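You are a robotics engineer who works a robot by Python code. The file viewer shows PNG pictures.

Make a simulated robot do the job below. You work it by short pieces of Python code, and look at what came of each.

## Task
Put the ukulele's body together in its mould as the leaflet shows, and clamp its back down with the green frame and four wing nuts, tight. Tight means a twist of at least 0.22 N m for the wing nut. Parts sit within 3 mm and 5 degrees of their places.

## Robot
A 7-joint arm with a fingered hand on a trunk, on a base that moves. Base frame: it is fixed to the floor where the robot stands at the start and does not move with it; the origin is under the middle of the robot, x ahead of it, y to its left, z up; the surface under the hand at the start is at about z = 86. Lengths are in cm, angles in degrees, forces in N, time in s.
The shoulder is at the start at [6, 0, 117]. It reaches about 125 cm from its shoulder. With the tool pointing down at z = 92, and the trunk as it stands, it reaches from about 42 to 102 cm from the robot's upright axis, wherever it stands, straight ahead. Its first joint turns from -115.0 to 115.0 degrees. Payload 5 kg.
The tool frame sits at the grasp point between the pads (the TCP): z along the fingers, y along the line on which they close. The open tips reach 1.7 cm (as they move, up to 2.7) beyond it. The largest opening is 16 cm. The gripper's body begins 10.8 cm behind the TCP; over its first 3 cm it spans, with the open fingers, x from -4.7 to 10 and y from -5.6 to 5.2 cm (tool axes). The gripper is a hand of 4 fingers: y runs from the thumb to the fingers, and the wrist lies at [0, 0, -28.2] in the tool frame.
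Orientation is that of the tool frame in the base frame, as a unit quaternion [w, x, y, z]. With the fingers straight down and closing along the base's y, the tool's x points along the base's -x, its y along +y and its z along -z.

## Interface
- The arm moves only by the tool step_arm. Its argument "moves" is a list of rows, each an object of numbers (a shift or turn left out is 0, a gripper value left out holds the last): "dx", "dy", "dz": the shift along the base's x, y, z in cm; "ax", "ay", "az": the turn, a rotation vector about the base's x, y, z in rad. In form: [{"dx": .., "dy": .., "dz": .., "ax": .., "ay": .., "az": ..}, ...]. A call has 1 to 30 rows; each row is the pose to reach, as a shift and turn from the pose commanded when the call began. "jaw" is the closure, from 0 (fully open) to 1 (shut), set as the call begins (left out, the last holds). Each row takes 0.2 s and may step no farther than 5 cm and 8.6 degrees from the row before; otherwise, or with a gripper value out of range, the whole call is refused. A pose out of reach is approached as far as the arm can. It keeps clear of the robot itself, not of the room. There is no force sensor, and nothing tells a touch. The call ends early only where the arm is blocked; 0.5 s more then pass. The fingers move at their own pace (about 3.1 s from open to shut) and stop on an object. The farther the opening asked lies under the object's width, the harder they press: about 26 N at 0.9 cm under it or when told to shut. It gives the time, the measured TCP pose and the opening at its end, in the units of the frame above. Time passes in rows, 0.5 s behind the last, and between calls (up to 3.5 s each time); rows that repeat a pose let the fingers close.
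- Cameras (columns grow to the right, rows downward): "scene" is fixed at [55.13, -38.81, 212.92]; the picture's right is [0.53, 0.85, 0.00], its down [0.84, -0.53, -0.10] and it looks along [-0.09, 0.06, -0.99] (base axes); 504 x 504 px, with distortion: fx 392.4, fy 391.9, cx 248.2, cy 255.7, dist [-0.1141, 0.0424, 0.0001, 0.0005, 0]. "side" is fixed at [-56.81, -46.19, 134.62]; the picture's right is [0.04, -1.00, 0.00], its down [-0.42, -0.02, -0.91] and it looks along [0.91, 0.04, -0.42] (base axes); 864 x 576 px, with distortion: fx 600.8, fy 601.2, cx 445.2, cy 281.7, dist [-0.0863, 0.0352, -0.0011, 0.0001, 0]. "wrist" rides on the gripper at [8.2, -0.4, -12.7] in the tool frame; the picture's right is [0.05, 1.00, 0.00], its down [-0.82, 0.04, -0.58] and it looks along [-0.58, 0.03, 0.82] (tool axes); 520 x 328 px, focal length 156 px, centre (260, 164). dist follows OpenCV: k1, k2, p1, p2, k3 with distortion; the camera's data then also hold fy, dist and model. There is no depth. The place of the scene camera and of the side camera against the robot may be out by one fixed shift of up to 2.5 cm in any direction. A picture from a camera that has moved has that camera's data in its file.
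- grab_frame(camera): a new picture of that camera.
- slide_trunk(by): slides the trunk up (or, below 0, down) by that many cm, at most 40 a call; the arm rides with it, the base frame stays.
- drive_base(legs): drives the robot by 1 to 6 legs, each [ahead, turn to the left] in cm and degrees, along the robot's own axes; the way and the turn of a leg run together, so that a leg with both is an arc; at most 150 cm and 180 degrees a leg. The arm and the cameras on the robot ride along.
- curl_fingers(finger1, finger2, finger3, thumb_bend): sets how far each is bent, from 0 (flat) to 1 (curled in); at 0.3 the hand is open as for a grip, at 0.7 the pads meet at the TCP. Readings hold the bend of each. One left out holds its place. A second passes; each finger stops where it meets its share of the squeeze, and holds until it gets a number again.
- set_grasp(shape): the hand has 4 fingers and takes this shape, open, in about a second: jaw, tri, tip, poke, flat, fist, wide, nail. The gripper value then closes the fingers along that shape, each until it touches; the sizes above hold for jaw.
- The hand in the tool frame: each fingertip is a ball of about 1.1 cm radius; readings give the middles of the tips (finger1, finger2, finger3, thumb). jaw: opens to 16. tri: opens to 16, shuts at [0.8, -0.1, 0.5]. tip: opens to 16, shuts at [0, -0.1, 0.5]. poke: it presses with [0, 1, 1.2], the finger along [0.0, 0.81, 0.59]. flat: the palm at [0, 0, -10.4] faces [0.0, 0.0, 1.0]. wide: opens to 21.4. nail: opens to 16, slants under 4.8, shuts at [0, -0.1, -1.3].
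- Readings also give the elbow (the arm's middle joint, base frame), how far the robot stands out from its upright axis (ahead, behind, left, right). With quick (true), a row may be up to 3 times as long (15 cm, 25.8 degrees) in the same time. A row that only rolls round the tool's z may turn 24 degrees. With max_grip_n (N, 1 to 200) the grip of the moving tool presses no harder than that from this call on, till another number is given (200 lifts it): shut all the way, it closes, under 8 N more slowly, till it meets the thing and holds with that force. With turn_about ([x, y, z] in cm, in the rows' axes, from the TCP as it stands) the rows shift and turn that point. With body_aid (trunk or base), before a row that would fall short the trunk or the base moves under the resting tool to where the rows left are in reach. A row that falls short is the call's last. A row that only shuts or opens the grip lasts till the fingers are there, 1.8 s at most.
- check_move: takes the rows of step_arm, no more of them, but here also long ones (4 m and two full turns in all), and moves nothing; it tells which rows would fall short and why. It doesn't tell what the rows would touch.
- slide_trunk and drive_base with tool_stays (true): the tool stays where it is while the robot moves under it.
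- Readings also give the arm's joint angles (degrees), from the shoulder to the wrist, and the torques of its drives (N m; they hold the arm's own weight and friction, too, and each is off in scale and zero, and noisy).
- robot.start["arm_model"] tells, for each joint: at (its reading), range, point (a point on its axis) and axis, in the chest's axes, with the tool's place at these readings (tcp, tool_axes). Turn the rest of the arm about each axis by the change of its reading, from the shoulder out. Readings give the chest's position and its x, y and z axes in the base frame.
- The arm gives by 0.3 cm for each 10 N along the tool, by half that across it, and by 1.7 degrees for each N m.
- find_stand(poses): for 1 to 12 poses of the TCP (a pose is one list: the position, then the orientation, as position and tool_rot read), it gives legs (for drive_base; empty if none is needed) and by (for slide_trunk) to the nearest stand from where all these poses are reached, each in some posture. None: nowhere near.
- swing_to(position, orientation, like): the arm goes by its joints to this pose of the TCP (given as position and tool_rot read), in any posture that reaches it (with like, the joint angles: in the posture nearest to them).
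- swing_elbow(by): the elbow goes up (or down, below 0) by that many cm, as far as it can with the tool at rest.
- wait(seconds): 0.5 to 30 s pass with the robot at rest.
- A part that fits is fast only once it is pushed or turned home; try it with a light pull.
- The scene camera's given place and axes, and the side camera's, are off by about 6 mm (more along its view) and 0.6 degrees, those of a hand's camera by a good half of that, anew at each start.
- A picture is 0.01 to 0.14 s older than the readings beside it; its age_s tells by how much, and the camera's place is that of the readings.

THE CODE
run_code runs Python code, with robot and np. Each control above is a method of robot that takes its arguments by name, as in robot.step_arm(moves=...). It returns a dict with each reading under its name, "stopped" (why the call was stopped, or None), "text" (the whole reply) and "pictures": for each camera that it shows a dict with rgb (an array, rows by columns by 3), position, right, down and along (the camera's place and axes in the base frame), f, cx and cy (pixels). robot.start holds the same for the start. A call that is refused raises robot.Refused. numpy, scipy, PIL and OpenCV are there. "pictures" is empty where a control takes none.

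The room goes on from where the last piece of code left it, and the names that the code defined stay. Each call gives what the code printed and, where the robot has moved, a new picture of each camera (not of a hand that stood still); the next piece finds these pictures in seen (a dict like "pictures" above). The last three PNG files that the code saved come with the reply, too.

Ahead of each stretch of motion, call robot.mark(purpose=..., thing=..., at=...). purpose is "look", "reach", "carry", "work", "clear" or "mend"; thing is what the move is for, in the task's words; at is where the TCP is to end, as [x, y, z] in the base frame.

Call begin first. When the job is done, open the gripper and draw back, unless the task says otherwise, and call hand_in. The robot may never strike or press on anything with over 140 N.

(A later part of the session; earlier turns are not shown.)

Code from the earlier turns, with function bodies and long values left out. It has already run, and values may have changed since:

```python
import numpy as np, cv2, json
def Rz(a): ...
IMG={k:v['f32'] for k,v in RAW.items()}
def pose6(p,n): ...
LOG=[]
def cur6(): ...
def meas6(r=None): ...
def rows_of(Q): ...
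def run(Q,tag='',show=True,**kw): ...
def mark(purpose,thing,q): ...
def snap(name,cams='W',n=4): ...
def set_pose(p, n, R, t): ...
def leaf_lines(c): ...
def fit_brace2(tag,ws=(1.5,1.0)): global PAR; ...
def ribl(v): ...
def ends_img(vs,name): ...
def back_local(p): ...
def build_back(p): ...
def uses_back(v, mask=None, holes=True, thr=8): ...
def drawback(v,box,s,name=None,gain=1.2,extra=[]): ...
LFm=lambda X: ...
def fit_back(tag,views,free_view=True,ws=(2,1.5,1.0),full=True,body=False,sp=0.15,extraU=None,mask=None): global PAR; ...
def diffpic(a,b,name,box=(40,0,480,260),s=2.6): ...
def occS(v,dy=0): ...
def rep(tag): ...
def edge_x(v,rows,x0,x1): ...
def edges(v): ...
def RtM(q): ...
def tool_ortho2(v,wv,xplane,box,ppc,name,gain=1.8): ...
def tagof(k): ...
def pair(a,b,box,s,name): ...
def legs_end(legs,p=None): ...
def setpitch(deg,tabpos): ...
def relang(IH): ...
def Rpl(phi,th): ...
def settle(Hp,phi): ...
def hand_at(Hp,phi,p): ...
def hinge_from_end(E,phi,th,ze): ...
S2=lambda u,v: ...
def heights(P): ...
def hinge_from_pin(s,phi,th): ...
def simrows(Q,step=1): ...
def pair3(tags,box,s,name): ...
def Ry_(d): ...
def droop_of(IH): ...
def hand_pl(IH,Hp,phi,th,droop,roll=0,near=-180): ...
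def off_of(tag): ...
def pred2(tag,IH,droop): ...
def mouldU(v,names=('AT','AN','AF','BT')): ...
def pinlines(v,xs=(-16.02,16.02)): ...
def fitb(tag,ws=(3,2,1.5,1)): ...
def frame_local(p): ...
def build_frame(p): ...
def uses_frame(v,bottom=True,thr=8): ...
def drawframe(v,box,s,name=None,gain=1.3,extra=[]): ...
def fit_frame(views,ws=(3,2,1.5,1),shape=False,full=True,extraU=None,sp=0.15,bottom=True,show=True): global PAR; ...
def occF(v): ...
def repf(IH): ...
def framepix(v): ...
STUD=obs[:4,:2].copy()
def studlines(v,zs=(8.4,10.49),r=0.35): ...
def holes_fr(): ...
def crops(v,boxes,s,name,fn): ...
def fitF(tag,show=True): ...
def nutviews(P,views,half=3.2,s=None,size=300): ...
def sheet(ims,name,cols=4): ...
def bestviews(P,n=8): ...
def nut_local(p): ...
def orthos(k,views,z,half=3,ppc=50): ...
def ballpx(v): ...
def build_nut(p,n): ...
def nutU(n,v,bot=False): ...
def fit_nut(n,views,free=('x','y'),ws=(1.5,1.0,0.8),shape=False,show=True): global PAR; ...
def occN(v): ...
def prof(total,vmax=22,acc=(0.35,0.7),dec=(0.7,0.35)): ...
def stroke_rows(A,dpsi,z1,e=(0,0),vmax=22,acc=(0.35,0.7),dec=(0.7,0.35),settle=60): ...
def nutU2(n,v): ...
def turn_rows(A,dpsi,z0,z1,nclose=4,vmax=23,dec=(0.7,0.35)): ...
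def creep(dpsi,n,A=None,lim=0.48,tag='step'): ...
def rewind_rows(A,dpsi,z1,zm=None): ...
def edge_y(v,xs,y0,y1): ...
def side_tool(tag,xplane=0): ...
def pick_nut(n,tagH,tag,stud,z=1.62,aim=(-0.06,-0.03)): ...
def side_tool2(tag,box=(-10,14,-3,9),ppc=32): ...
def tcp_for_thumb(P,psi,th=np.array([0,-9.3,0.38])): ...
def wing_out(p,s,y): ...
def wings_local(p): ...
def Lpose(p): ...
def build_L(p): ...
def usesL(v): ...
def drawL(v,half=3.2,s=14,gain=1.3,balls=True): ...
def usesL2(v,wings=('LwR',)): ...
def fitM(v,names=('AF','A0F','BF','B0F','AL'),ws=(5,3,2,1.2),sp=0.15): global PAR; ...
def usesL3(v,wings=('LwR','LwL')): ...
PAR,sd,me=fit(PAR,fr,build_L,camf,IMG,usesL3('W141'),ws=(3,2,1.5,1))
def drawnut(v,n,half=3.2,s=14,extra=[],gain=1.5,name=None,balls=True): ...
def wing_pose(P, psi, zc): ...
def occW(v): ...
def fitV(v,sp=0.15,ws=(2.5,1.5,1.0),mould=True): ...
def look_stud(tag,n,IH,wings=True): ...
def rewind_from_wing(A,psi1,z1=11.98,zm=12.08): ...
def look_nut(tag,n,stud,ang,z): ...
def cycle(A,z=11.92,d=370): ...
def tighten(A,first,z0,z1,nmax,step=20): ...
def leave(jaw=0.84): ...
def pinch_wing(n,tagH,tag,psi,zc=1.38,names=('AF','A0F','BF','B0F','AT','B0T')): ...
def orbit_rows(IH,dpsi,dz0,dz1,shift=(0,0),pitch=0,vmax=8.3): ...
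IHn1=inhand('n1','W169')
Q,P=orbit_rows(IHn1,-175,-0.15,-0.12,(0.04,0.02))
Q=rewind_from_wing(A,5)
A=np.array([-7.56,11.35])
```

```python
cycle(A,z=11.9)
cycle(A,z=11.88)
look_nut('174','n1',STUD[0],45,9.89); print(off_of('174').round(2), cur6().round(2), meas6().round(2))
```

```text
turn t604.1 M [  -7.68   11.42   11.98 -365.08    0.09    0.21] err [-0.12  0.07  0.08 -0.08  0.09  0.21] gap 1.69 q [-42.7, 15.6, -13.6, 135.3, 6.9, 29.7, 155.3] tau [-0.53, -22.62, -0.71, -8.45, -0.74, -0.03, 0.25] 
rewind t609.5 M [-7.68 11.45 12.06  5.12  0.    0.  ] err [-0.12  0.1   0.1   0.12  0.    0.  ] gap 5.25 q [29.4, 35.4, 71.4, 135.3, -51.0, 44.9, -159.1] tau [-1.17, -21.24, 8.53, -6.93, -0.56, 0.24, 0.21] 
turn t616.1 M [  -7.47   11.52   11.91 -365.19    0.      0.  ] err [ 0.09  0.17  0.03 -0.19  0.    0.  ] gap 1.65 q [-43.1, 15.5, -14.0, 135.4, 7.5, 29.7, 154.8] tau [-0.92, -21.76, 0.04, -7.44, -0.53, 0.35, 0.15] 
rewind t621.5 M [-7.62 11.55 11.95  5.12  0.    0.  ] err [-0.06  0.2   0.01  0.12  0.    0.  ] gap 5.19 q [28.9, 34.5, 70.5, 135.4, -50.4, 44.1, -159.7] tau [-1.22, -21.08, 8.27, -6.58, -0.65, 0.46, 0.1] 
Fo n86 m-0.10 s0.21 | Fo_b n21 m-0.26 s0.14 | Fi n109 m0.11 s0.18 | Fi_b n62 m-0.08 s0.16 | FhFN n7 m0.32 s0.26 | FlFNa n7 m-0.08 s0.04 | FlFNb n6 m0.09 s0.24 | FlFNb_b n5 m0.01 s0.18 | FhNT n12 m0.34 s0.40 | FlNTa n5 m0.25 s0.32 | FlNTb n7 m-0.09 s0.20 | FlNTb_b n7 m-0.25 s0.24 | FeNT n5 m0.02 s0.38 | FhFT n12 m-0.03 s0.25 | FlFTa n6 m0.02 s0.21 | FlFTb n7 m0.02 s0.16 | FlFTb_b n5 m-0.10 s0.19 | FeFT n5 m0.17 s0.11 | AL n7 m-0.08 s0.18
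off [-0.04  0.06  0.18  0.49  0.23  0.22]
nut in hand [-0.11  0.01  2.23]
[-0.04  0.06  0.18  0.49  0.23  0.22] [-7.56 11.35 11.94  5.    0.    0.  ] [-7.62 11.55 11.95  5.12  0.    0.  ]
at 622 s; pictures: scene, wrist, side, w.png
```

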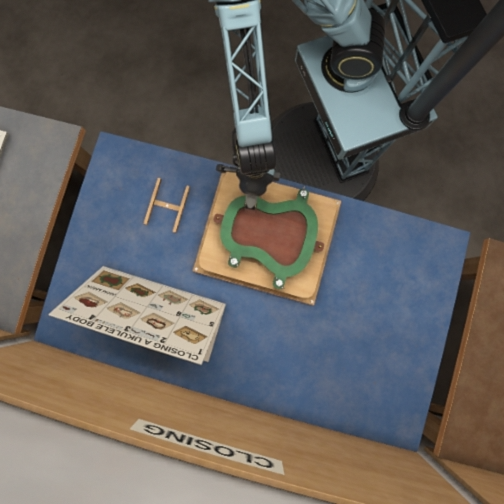

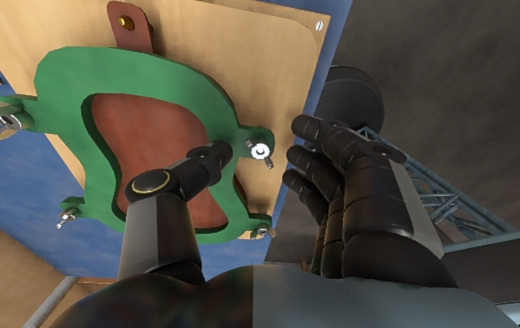

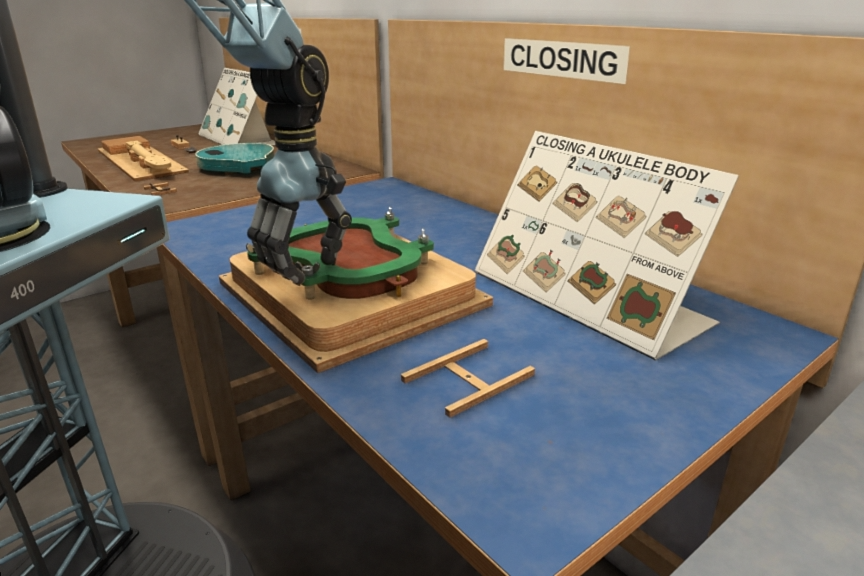

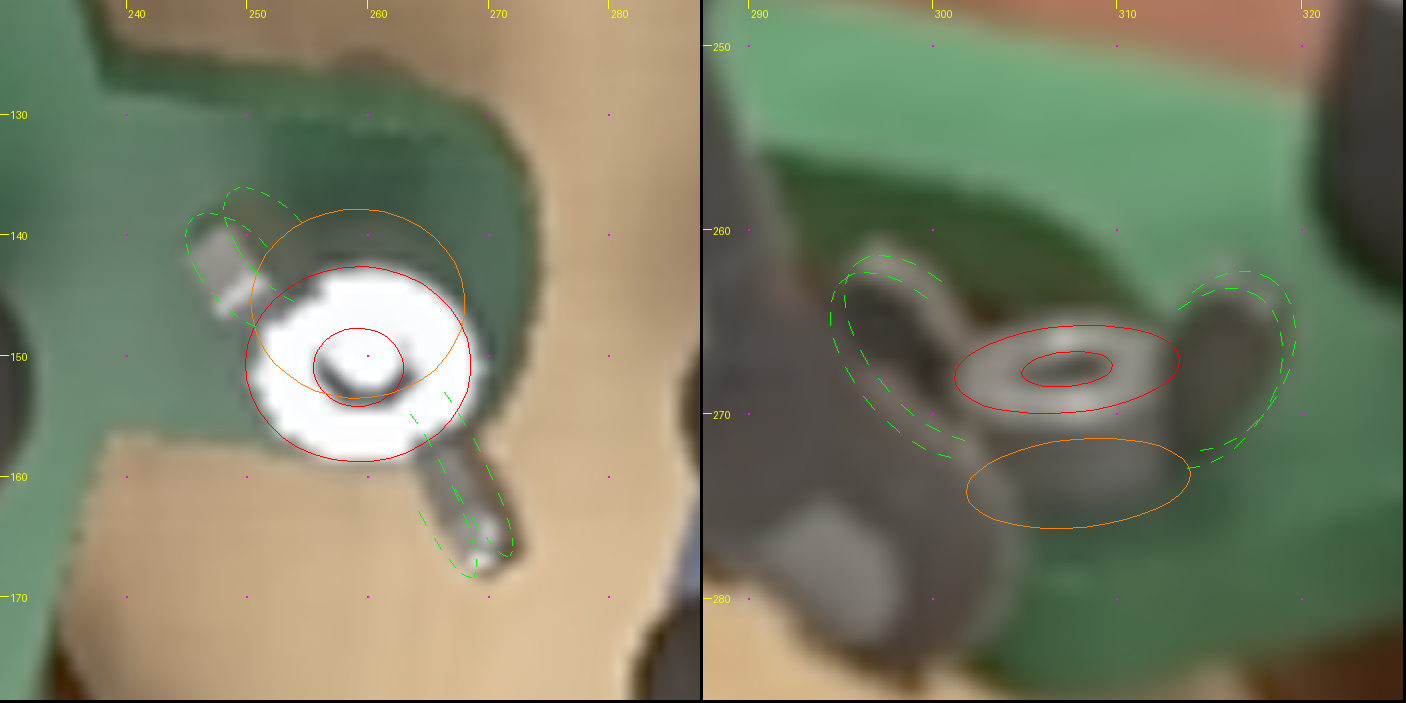

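```python
ok=tighten(A,210,11.88,11.82,8); print(ok, cur6().round(2))
```

```text
last turn t626.4 M [  -7.69   11.58   11.89 -205.11   -0.13   -0.19] err [-0.13  0.23  0.07 -0.11 -0.13 -0.19] gap 1.48 q [-12.1, 16.1, 19.8, 135.4, -10.6, 29.9, 12.2] tau [-1.27, -21.17, 1.87, -7.55, -0.52, 0.3, 0.13] 
psi -225.0 err [-0.08  0.22  0.05 -0.22  0.   -0.16] j7 29.8 tau [-3.63, -22.3, 2.07, -8.73, -0.38, -0.2, 0.18] gap 1.51 [0.04, 1.82, 0.6] [0.05, -2.03, 0.52]
psi -245.0 err [-0.08  0.2   0.12  0.02 -0.07  0.09] j7 47.7 tau [-0.76, -21.65, 2.49, -8.68, -0.56, -0.08, 0.26] gap 1.5 [0.04, 1.82, 0.6] [0.05, -2.03, 0.52]
psi -265.0 err [-0.08  0.25  0.08  0.01  0.05  0.15] j7 65.1 tau [-0.98, -21.91, -0.12, -8.58, -0.43, -0.04, 0.21] gap 1.51 [0.04, 1.82, 0.6] [0.05, -2.03, 0.52]
psi -285.0 err [-0.03  0.22  0.13  0.26  0.11  0.03] j7 82.5 tau [-1.0, -22.52, 0.81, -10.89, -0.42, -0.72, 0.38] gap 1.47 [0.08, 1.86, 0.73] [0.05, -2.03, 0.52]
psi -305.0 err [0.07 0.2  0.06 0.99 0.07 0.36] j7 100.1 tau [0.27, -21.84, -0.29, -9.12, -0.35, -0.31, 0.69] gap 1.6 [-0.04, 1.95, 0.74] [0.05, -2.03, 0.52]
held [0.69, 0.78, 0.65] twist 0.52
True [  -7.56   11.35   11.82 -305.      0.      0.  ]
at 632 s; pictures: scene, wrist, side
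```

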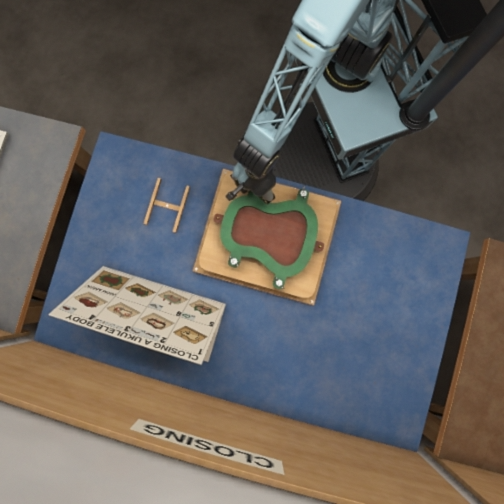

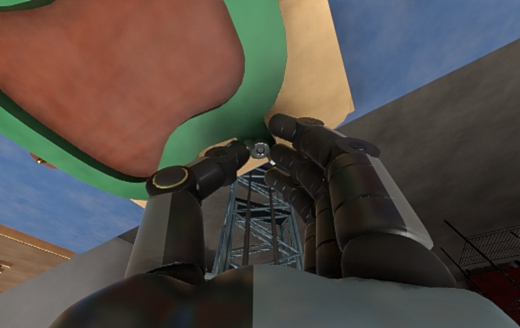

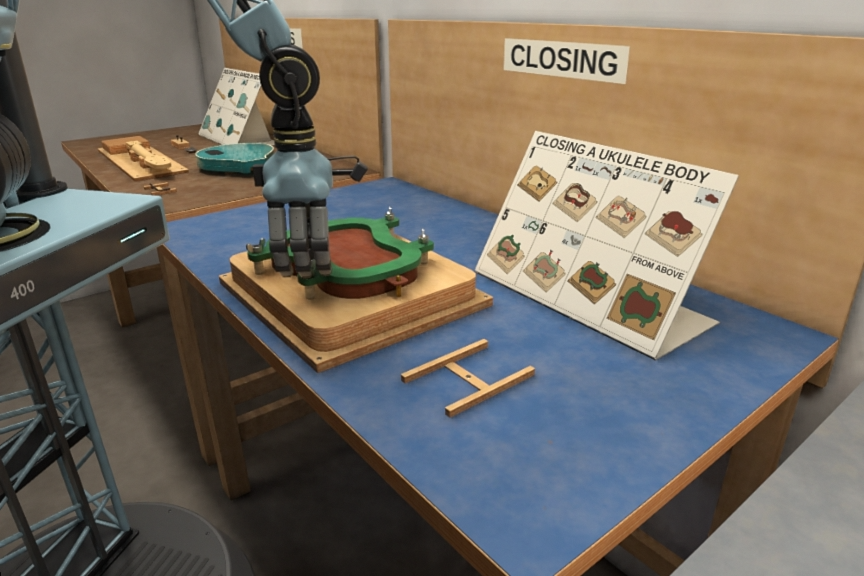

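```python
for l in LOG:
    if l['t']>370:
        c=l['cmd']; m=meas6(l); 
        d=((m[3]-c[3]+180)%360)-180
        print('%-16s t%.0f xy(%.1f,%.1f) z%.2f psi%.0f lag%.2f gap%.2f t7 %.2f'%(l['tag'][:16],l['t'],c[0],c[1],c[2],c[3],d,l['finger_gap'],l['joint torques'][6]))
```

```text
rewind4          t374 xy(6.9,13.9) z11.92 psi25 lag0.01 gap5.24 t7 0.12
turn5            t379 xy(6.9,13.9) z11.86 psi-155 lag-0.14 gap1.34 t7 0.32
step             t380 xy(6.9,13.9) z11.86 psi-175 lag0.04 gap1.34 t7 0.08
step             t380 xy(6.9,13.9) z11.86 psi-195 lag-0.13 gap1.34 t7 0.23
step             t381 xy(6.9,13.9) z11.86 psi-215 lag-0.19 gap1.39 t7 0.23
step             t382 xy(6.9,13.9) z11.86 psi-235 lag-0.06 gap1.38 t7 0.16
step             t382 xy(6.9,13.9) z11.86 psi-255 lag-0.08 gap1.41 t7 0.07
step             t383 xy(6.9,13.9) z11.86 psi-275 lag0.04 gap1.37 t7 0.13
step             t384 xy(6.9,13.9) z11.86 psi-295 lag0.42 gap1.37 t7 0.42
step             t385 xy(6.9,13.9) z11.86 psi-315 lag0.68 gap1.39 t7 0.56
hold             t385 xy(6.9,13.9) z11.86 psi-315 lag1.00 gap1.39 t7 0.62
hold             t386 xy(6.9,13.9) z11.86 psi-315 lag1.00 gap1.39 t7 0.79
off NT           t387 xy(6.9,13.9) z14.76 psi-286 lag-0.06 gap3.35 t7 0.28
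over n3          t392 xy(8.0,-23.9) z4.30 psi-140 lag0.01 gap3.38 t7 0.22
down at nut      t394 xy(7.9,-23.8) z1.62 psi-140 lag0.01 gap3.40 t7 0.30
pinch nut        t395 xy(7.9,-23.8) z1.62 psi-140 lag0.01 gap1.80 t7 0.24
lift nut         t396 xy(7.9,-23.8) z5.40 psi-140 lag0.01 gap1.34 t7 0.17
over FN          t401 xy(-7.6,-11.4) z14.70 psi10 lag-0.22 gap1.27 t7 0.28
thumb over n3    t406 xy(7.0,-27.7) z5.98 psi-155 lag0.03 gap15.99 t7 0.13
thumb on hub     t408 xy(7.4,-27.6) z3.05 psi-155 lag-0.13 gap16.08 t7 0.17
drag n3 a        t411 xy(5.1,-29.7) z3.03 psi-155 lag-0.06 gap15.99 t7 0.30
thumb on hub2    t413 xy(6.7,-27.6) z2.80 psi-155 lag-0.22 gap16.00 t7 0.15
drag n3 b        t414 xy(5.2,-29.1) z2.84 psi-155 lag-0.38 gap16.00 t7 -0.11
drag n3 c        t416 xy(2.2,-32.8) z2.84 psi-155 lag-0.38 gap16.00 t7 0.01
roll n3          t420 xy(0.7,-30.0) z2.68 psi-155 lag-0.13 gap16.01 t7 0.25
thumb up         t421 xy(0.7,-30.0) z4.58 psi-155 lag-0.13 gap16.01 t7 0.12
over n3 wing     t424 xy(-3.9,-24.7) z4.50 psi-138 lag0.01 gap2.53 t7 0.40
down at wing     t425 xy(-3.9,-24.6) z1.95 psi-138 lag0.11 gap1.91 t7 0.20
pinch wing       t426 xy(-3.9,-24.6) z1.95 psi-138 lag0.11 gap2.98 t7 0.27
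ease             t427 xy(-3.9,-24.6) z1.95 psi-138 lag0.11 gap3.59 t7 0.16
lower            t428 xy(-3.9,-24.6) z1.62 psi-138 lag0.28 gap3.54 t7 0.20
pinch wing       t429 xy(-3.9,-24.6) z1.62 psi-138 lag0.11 gap3.05 t7 0.08
lift nut         t431 xy(-3.9,-24.6) z4.60 psi-138 lag0.11 gap3.04 t7 0.11
over FN          t434 xy(-8.8,-12.4) z14.28 psi-138 lag0.21 gap3.04 t7 0.16
on FN            t435 xy(-8.7,-12.5) z12.17 psi-138 lag0.21 gap3.04 t7 0.24
start FN         t440 xy(-6.5,-10.5) z11.90 psi-316 lag-0.17 gap2.97 t7 0.16
rewind1          t446 xy(-7.7,-11.5) z11.98 psi5 lag0.12 gap5.26 t7 0.18
turn             t452 xy(-7.6,-11.5) z11.92 psi-365 lag-0.08 gap1.48 t7 0.23
rewind           t458 xy(-7.6,-11.5) z11.98 psi5 lag0.12 gap5.18 t7 0.29
turn             t464 xy(-7.6,-11.5) z11.90 psi-365 lag-0.30 gap1.58 t7 0.09
rewind           t470 xy(-7.6,-11.5) z11.96 psi5 lag0.37 gap5.34 t7 0.23
turn             t476 xy(-7.6,-11.5) z11.88 psi-365 lag0.06 gap1.73 t7 0.23
rewind           t481 xy(-7.6,-11.5) z11.94 psi5 lag-0.04 gap5.35 t7 0.21
last turn        t486 xy(-7.6,-11.5) z11.80 psi-195 lag0.16 gap1.45 t7 0.20
step             t487 xy(-7.6,-11.5) z11.80 psi-215 lag0.10 gap1.50 t7 0.15
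step             t488 xy(-7.6,-11.5) z11.80 psi-235 lag0.01 gap1.51 t7 0.24
step             t488 xy(-7.6,-11.5) z11.80 psi-255 lag0.34 gap1.51 t7 0.29
step             t489 xy(-7.6,-11.5) z11.80 psi-275 lag0.73 gap1.51 t7 0.70
off nut          t492 xy(-7.6,-11.5) z14.70 psi-246 lag-0.04 gap3.55 t7 0.23
over n4          t496 xy(19.8,-24.6) z4.50 psi-138 lag0.03 gap1.98 t7 0.20
down at wing     t497 xy(19.7,-24.7) z1.66 psi-140 lag0.10 gap2.05 t7 0.12
pinch wing       t499 xy(19.7,-24.7) z1.66 psi-140 lag0.10 gap2.88 t7 0.09
lift nut         t500 xy(19.7,-24.7) z4.60 psi-140 lag0.10 gap2.88 t7 0.21
over FT          t503 xy(5.5,-14.9) z14.40 psi-140 lag-0.15 gap2.87 t7 0.16
on FT            t505 xy(5.5,-14.9) z12.10 psi-140 lag-0.15 gap2.87 t7 0.30
start FT         t510 xy(7.9,-12.9) z11.92 psi-304 lag-0.02 gap2.81 t7 0.16
rewind1          t516 xy(6.8,-14.1) z11.95 psi20 lag0.04 gap5.23 t7 0.23
turn             t522 xy(6.9,-14.0) z11.92 psi-350 lag-0.11 gap1.50 t7 0.16
rewind           t528 xy(6.9,-14.0) z11.98 psi20 lag0.30 gap5.22 t7 0.23
turn             t534 xy(6.9,-14.0) z11.90 psi-350 lag-0.11 gap1.68 t7 0.21
rewind           t539 xy(6.9,-14.0) z11.96 psi20 lag0.04 gap5.17 t7 0.22
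turn             t546 xy(6.9,-14.0) z11.88 psi-350 lag-0.37 gap1.58 t7 0.25
rewind           t551 xy(6.9,-14.0) z11.94 psi20 lag0.14 gap5.27 t7 0.30
last turn        t556 xy(6.9,-14.0) z11.82 psi-200 lag-0.24 gap1.46 t7 0.14
step             t557 xy(6.9,-14.0) z11.82 psi-220 lag-0.06 gap1.40 t7 0.10
step             t558 xy(6.9,-14.0) z11.82 psi-240 lag0.03 gap1.40 t7 0.15
step             t559 xy(6.9,-14.0) z11.82 psi-260 lag0.27 gap1.40 t7 0.31
step             t559 xy(6.9,-14.0) z11.82 psi-280 lag0.29 gap1.44 t7 0.61
off nut          t562 xy(6.9,-14.0) z14.72 psi-251 lag0.01 gap3.52 t7 0.17
over n1          t566 xy(-57.7,9.9) z4.50 psi-142 lag-0.20 gap1.95 t7 0.24
down at wing     t568 xy(-57.7,10.0) z1.63 psi-141 lag0.04 gap1.96 t7 0.22
pinch wing       t569 xy(-57.7,10.0) z1.63 psi-141 lag0.04 gap2.88 t7 0.24
over NN          t574 xy(-8.9,10.5) z14.31 psi-141 lag-0.02 gap2.87 t7 0.24
on NN            t575 xy(-9.0,10.5) z12.09 psi-141 lag-0.02 gap2.87 t7 0.34
start thread     t580 xy(-6.5,12.2) z11.82 psi-316 lag-0.22 gap2.79 t7 0.21
rewind1          t586 xy(-7.6,11.3) z11.98 psi5 lag0.22 gap5.20 t7 0.15
turn             t593 xy(-7.6,11.3) z11.92 psi-365 lag-0.19 gap1.66 t7 0.14
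rewind           t598 xy(-7.6,11.3) z11.98 psi5 lag0.22 gap5.18 t7 0.18
turn             t604 xy(-7.6,11.3) z11.90 psi-365 lag-0.08 gap1.69 t7 0.25
rewind           t610 xy(-7.6,11.3) z11.96 psi5 lag0.12 gap5.25 t7 0.21
turn             t616 xy(-7.6,11.3) z11.88 psi-365 lag-0.19 gap1.65 t7 0.15
rewind           t622 xy(-7.6,11.3) z11.94 psi5 lag0.12 gap5.19 t7 0.10
last turn        t626 xy(-7.6,11.3) z11.82 psi-205 lag-0.11 gap1.48 t7 0.13
step             t627 xy(-7.6,11.3) z11.82 psi-225 lag-0.22 gap1.51 t7 0.18
step             t629 xy(-7.6,11.3) z11.82 psi-245 lag0.02 gap1.50 t7 0.26
step             t629 xy(-7.6,11.3) z11.82 psi-265 lag0.01 gap1.51 t7 0.21
step             t630 xy(-7.6,11.3) z11.82 psi-285 lag0.26 gap1.47 t7 0.38
step             t631 xy(-7.6,11.3) z11.82 psi-305 lag0.99 gap1.60 t7 0.69
at 632 s; pictures: none, as the robot has not moved
```

```python
for l in LOG:
    if 300<l['t']<376:
        c=l['cmd']; m=meas6(l); 
        d=((m[3]-c[3]+180)%360)-180
        print('%-16s t%.0f xy(%.1f,%.1f) z%.2f psi%.0f lag%.2f gap%.2f t7 %.2f'%(l['tag'][:16],l['t'],c[0],c[1],c[2],c[3],d,l['finger_gap'],l['joint torques'][6]))
for n in ['n1','n2','n3','n4']: 
    R,t=pose6(PAR,n); print(n,t.round(2),np.degrees(np.arctan2(R[1,0],R[0,0])).round(1))
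print([k for k in IMG if k[0]=='S'][-40:])
```

```text
seat frame       t301 xy(-0.2,-0.1) z9.36 psi-90 lag0.27 gap19.19 t7 0.19
frame free       t303 xy(0.8,0.4) z14.00 psi-90 lag0.27 gap15.99 t7 0.18
over nut         t307 xy(26.2,12.1) z4.30 psi-71 lag0.37 gap3.21 t7 0.31
down at nut      t308 xy(26.3,12.1) z1.55 psi-71 lag0.37 gap3.31 t7 0.13
pinch nut        t309 xy(26.3,12.1) z1.55 psi-71 lag0.12 gap1.66 t7 0.20
lift nut         t311 xy(26.3,12.1) z5.40 psi-71 lag0.15 gap1.37 t7 0.22
over NT          t314 xy(6.9,13.8) z14.70 psi5 lag0.12 gap1.22 t7 0.27
on NT            t316 xy(7.0,14.0) z11.95 psi5 lag-0.04 gap1.26 t7 0.20
turn1            t320 xy(7.0,14.0) z11.82 psi-295 lag0.28 gap1.25 t7 0.15
rewind1          t324 xy(6.9,14.0) z11.72 psi-30 lag0.27 gap5.25 t7 0.19
turn2            t330 xy(6.9,14.0) z11.48 psi-330 lag-0.26 gap1.36 t7 0.40
rewind2          t335 xy(5.9,16.0) z11.63 psi-238 lag0.00 gap5.40 t7 0.64
rewind2b         t339 xy(6.9,14.0) z11.95 psi20 lag1.38 gap5.55 t7 0.23
turn3            t343 xy(6.9,13.9) z11.88 psi-249 lag-0.50 gap1.56 t7 0.17
step             t344 xy(6.9,13.9) z11.88 psi-273 lag-0.17 gap1.45 t7 0.24
step             t345 xy(6.9,13.9) z11.88 psi-297 lag-0.35 gap1.46 t7 0.21
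step             t345 xy(6.9,13.9) z11.88 psi-321 lag0.10 gap1.49 t7 0.30
step             t346 xy(6.9,13.9) z11.88 psi-345 lag-0.27 gap1.46 t7 0.06
rewind3          t352 xy(6.9,13.9) z11.92 psi25 lag0.11 gap5.16 t7 0.15
turn4            t356 xy(6.9,13.9) z11.88 psi-75 lag0.03 gap1.65 t7 0.17
step             t357 xy(6.9,13.9) z11.88 psi-95 lag0.04 gap1.65 t7 0.18
step             t358 xy(6.9,13.9) z11.88 psi-115 lag-0.06 gap1.65 t7 0.18
step             t359 xy(6.9,13.9) z11.88 psi-135 lag0.03 gap1.72 t7 0.25
step             t360 xy(6.9,13.9) z11.88 psi-155 lag-0.14 gap1.58 t7 0.16
step             t360 xy(6.9,13.9) z11.88 psi-175 lag-0.21 gap1.57 t7 0.20
step             t361 xy(6.9,13.9) z11.88 psi-195 lag-0.13 gap1.57 t7 0.17
step             t362 xy(6.9,13.9) z11.88 psi-215 lag-0.19 gap1.61 t7 0.13
step             t363 xy(6.9,13.9) z11.88 psi-235 lag0.06 gap1.66 t7 0.27
step             t364 xy(6.9,13.9) z11.88 psi-255 lag0.03 gap1.67 t7 0.17
step             t365 xy(6.9,13.9) z11.88 psi-275 lag-0.06 gap1.65 t7 -0.08
step             t366 xy(6.9,13.9) z11.88 psi-295 lag-0.06 gap1.60 t7 0.13
step             t366 xy(6.9,13.9) z11.88 psi-315 lag0.11 gap1.62 t7 0.10
step             t367 xy(6.9,13.9) z11.88 psi-330 lag0.04 gap1.63 t7 0.15
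step             t368 xy(6.9,13.9) z11.88 psi-345 lag-0.17 gap1.67 t7 0.17
rewind4          t374 xy(6.9,13.9) z11.92 psi25 lag0.01 gap5.24 t7 0.12
n1 [-7.5  11.44  9.89] 45.0
n2 [ 6.99 13.95  9.8 ] 0.0
n3 [ -7.5  -11.44   9.9 ] 43.0
n4 [  6.98 -13.94   9.9 ] 58.0
['S124', 'S125', 'S126', 'S127', 'S128', 'S129', 'S130', 'S131', 'S132', 'S133', 'S135', 'S136', 'S141', 'S142', 'S143', 'S147', 'S148', 'S149', 'S150', 'S151', 'S152', 'S154', 'S155', 'S156', 'S157', 'S158', 'S159', 'S160', 'S161', 'S162', 'S165', 'S166', 'S167', 'S168', 'S169', 'S170', 'S171', 'S172', 'S173', 'S174']
at 632 s; pictures: none, as the robot has not moved
```

```python
c=cur6(); Q=np.array([c]*5); Q[:,2]+=[0.0,0.15,0.8,1.9,2.9]; Q[:,3]+=[2,6,13,21,29]
end=np.array([-14.0,12.0,31.0,-262,0,0])
s=np.array([0.05,0.16,0.32,0.5,0.68,0.84,0.95,1.0])
Q2=np.array([Q[-1]+(end-Q[-1])*np.array([k**2,k**2,k,k,0,0]) for k in s])
print(robot.check_move(moves=rows_of(np.vstack([Q,Q2])))['text'].split('\n')[0])
print(np.linalg.norm(np.diff(np.vstack([Q[-1:],Q2])[:,:3],axis=0),axis=1).round(1))
assert 'every row' in robot.check_move(moves=rows_of(np.vstack([Q,Q2])))['text'].split('\n')[0]
mark('clear','wing nut',end)
r=run(Q,'off nut',jaw=0.84)
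r=run(Q2,'clear',jaw=0.0)
snap('175','WSC',10)
print(r['finger_gap'])
```

```text
every row is in reach
[0.8 1.8 2.7 3.1 3.2 3.  2.2 1. ]
off nut t633.6 M [  -7.69   11.48   14.87 -275.81    0.09    0.4 ] err [-0.13  0.13  0.15  0.19  0.09  0.4 ] gap 3.39 q [-27.9, 11.9, 2.7, 134.5, -1.5, 33.5, 74.3] tau [-2.26, -20.21, 0.18, -8.33, -0.75, 0.37, 0.4] 
clear t635.7 M [ -14.22   12.16   31.22 -262.16   -0.36    0.19] err [-0.22  0.16  0.22 -0.16 -0.36  0.19] gap 15.3 q [-21.7, 0.7, 0.7, 122.4, 0.0, 56.6, 51.3] tau [-1.13, -16.73, 1.18, -12.67, -0.69, 0.27, 0.06] 
15.3
at 636 s; pictures: scene, wrist, side
```

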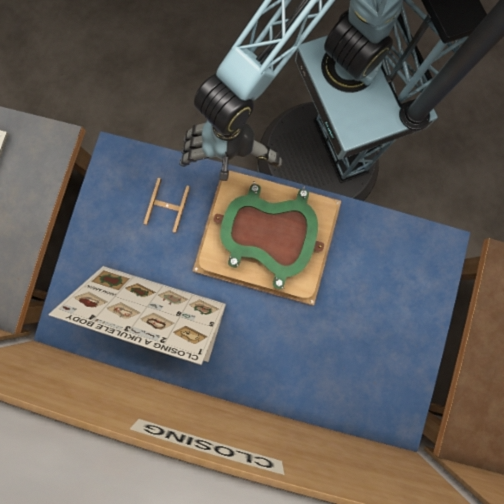

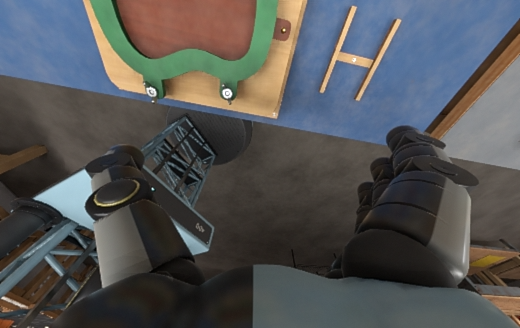

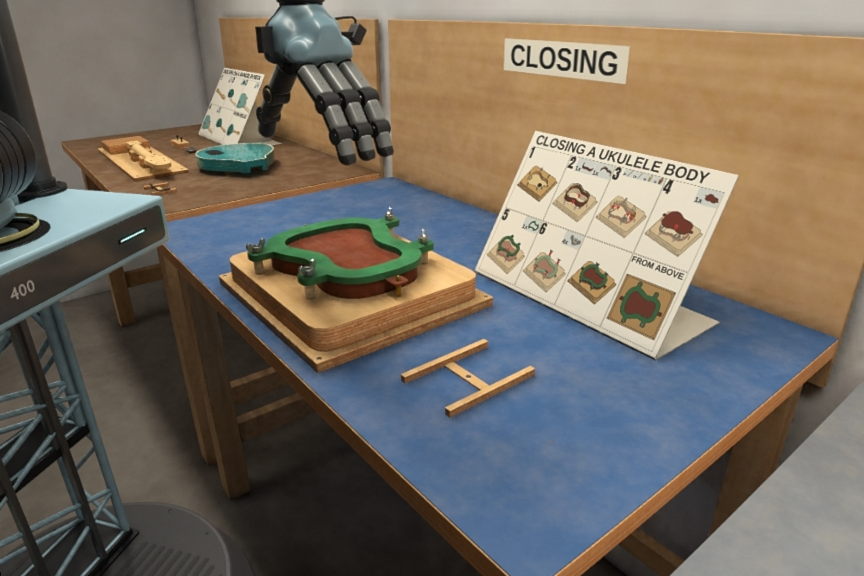

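```python
from PIL import Image
for n,st,ang in zip(['n1','n3','n2','n4'],STUD,[0,0,0,0]):
    print(n,st)
def arr(k):
    v=IMG[k]
    return v['rgb'] if isinstance(v,dict) else v
S=np.clip(arr('S175'),0,255).astype(np.uint8); C=np.clip(arr('C175'),0,255).astype(np.uint8)
Image.fromarray(S[185:385,205:505]).resize((1500,1000),Image.BICUBIC).save('fin_side.png')
c0=np.asarray(robot.start['pictures']['scene']['rgb']).astype(np.uint8)
im=np.hstack([c0[110:450,30:480],C[110:450,30:480]])
Image.fromarray(im).resize((1620,612),Image.BICUBIC).save('fin_scene.png')
```

```text
n1 [-7.5  11.44]
n3 [ -7.5  -11.44]
n2 [ 6.98 13.94]
n4 [  6.98 -13.94]
at 636 s; pictures: fin_side.png, fin_scene.png
```

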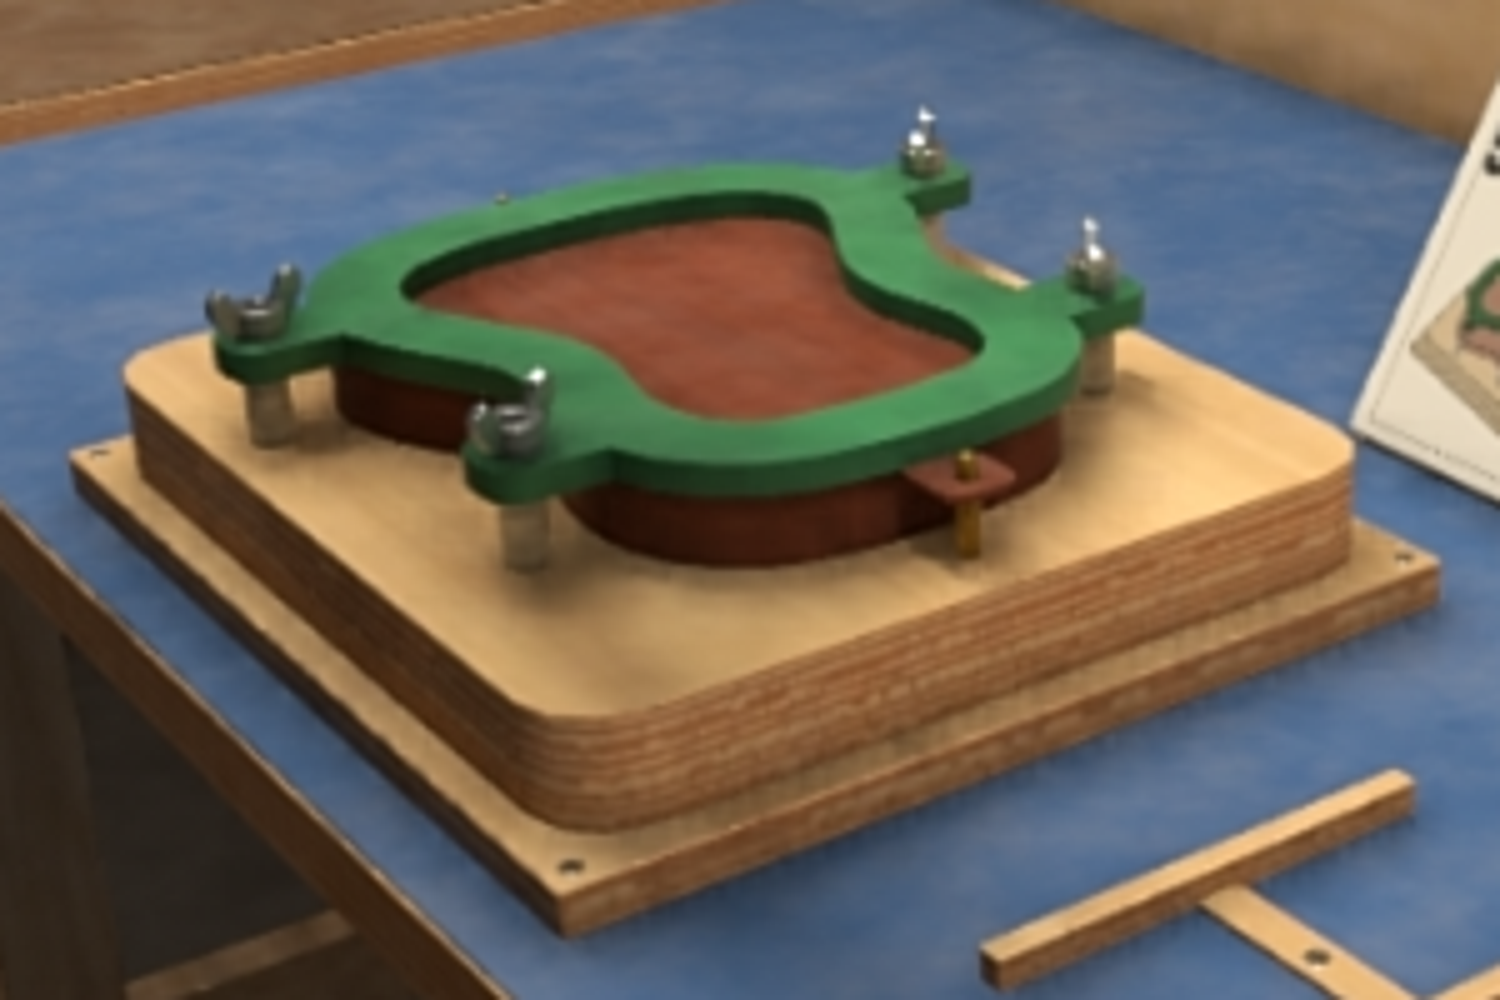

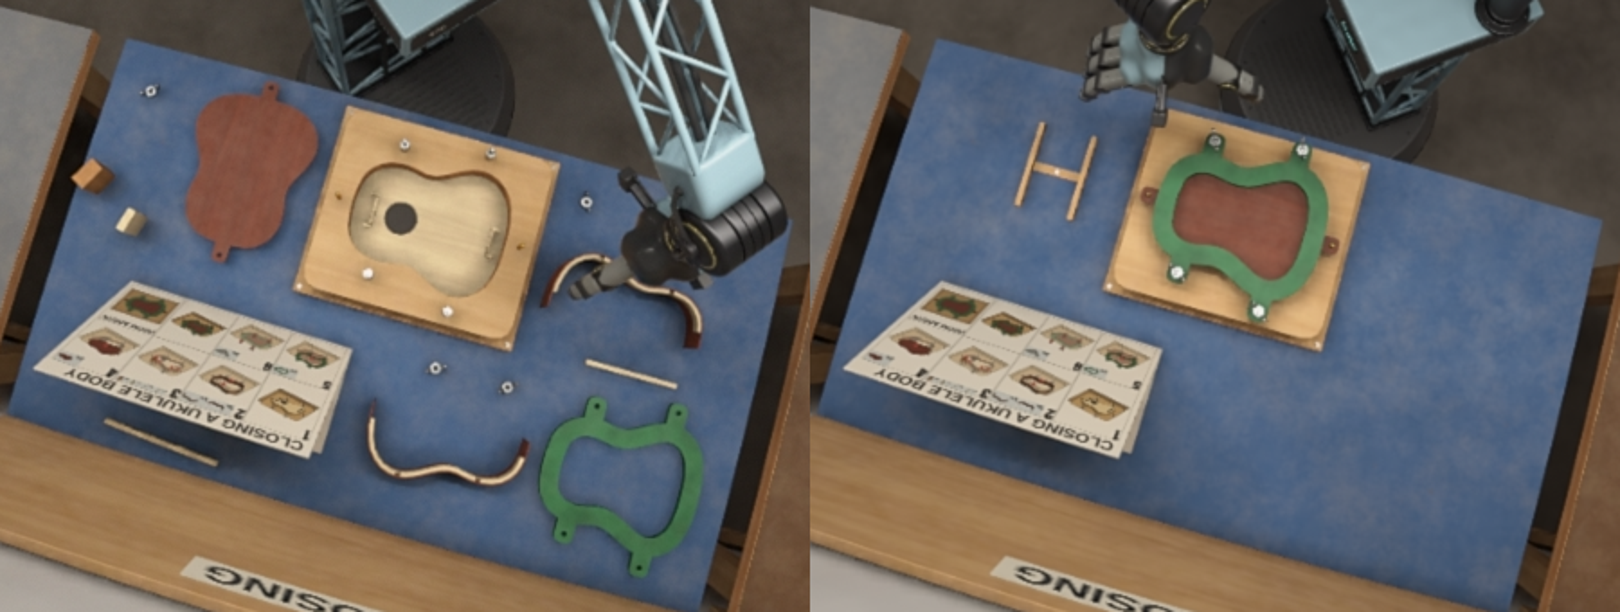

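```python
ims=[]
for n,st,ang in zip(['n1','n3','n2','n4'],STUD,[105,135,95,132]):
    set_pose(PAR,n,Rz(np.radians(ang)),np.r_[st,9.8])
    ims.append(drawnut('S175',n,half=3,s=13,balls=False))
sheet(ims,'w.png',2)
```

```text
at 636 s; pictures: w.png
```

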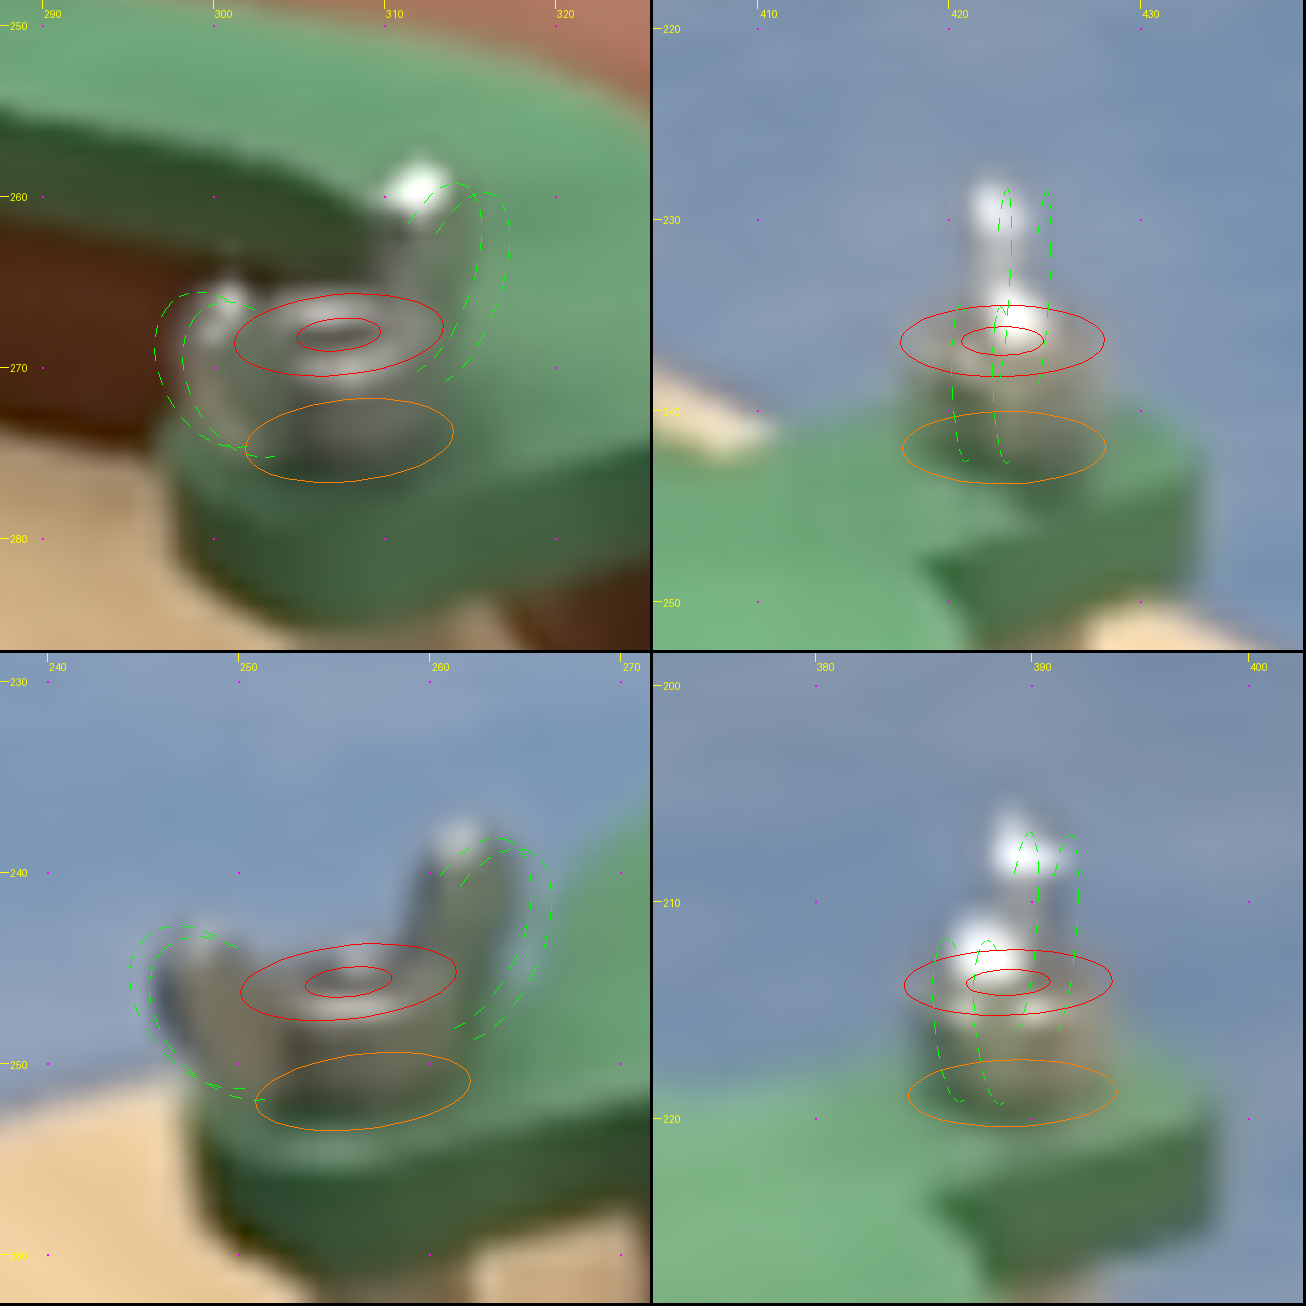

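Request:
hand_in()

```text
Handed in.
```

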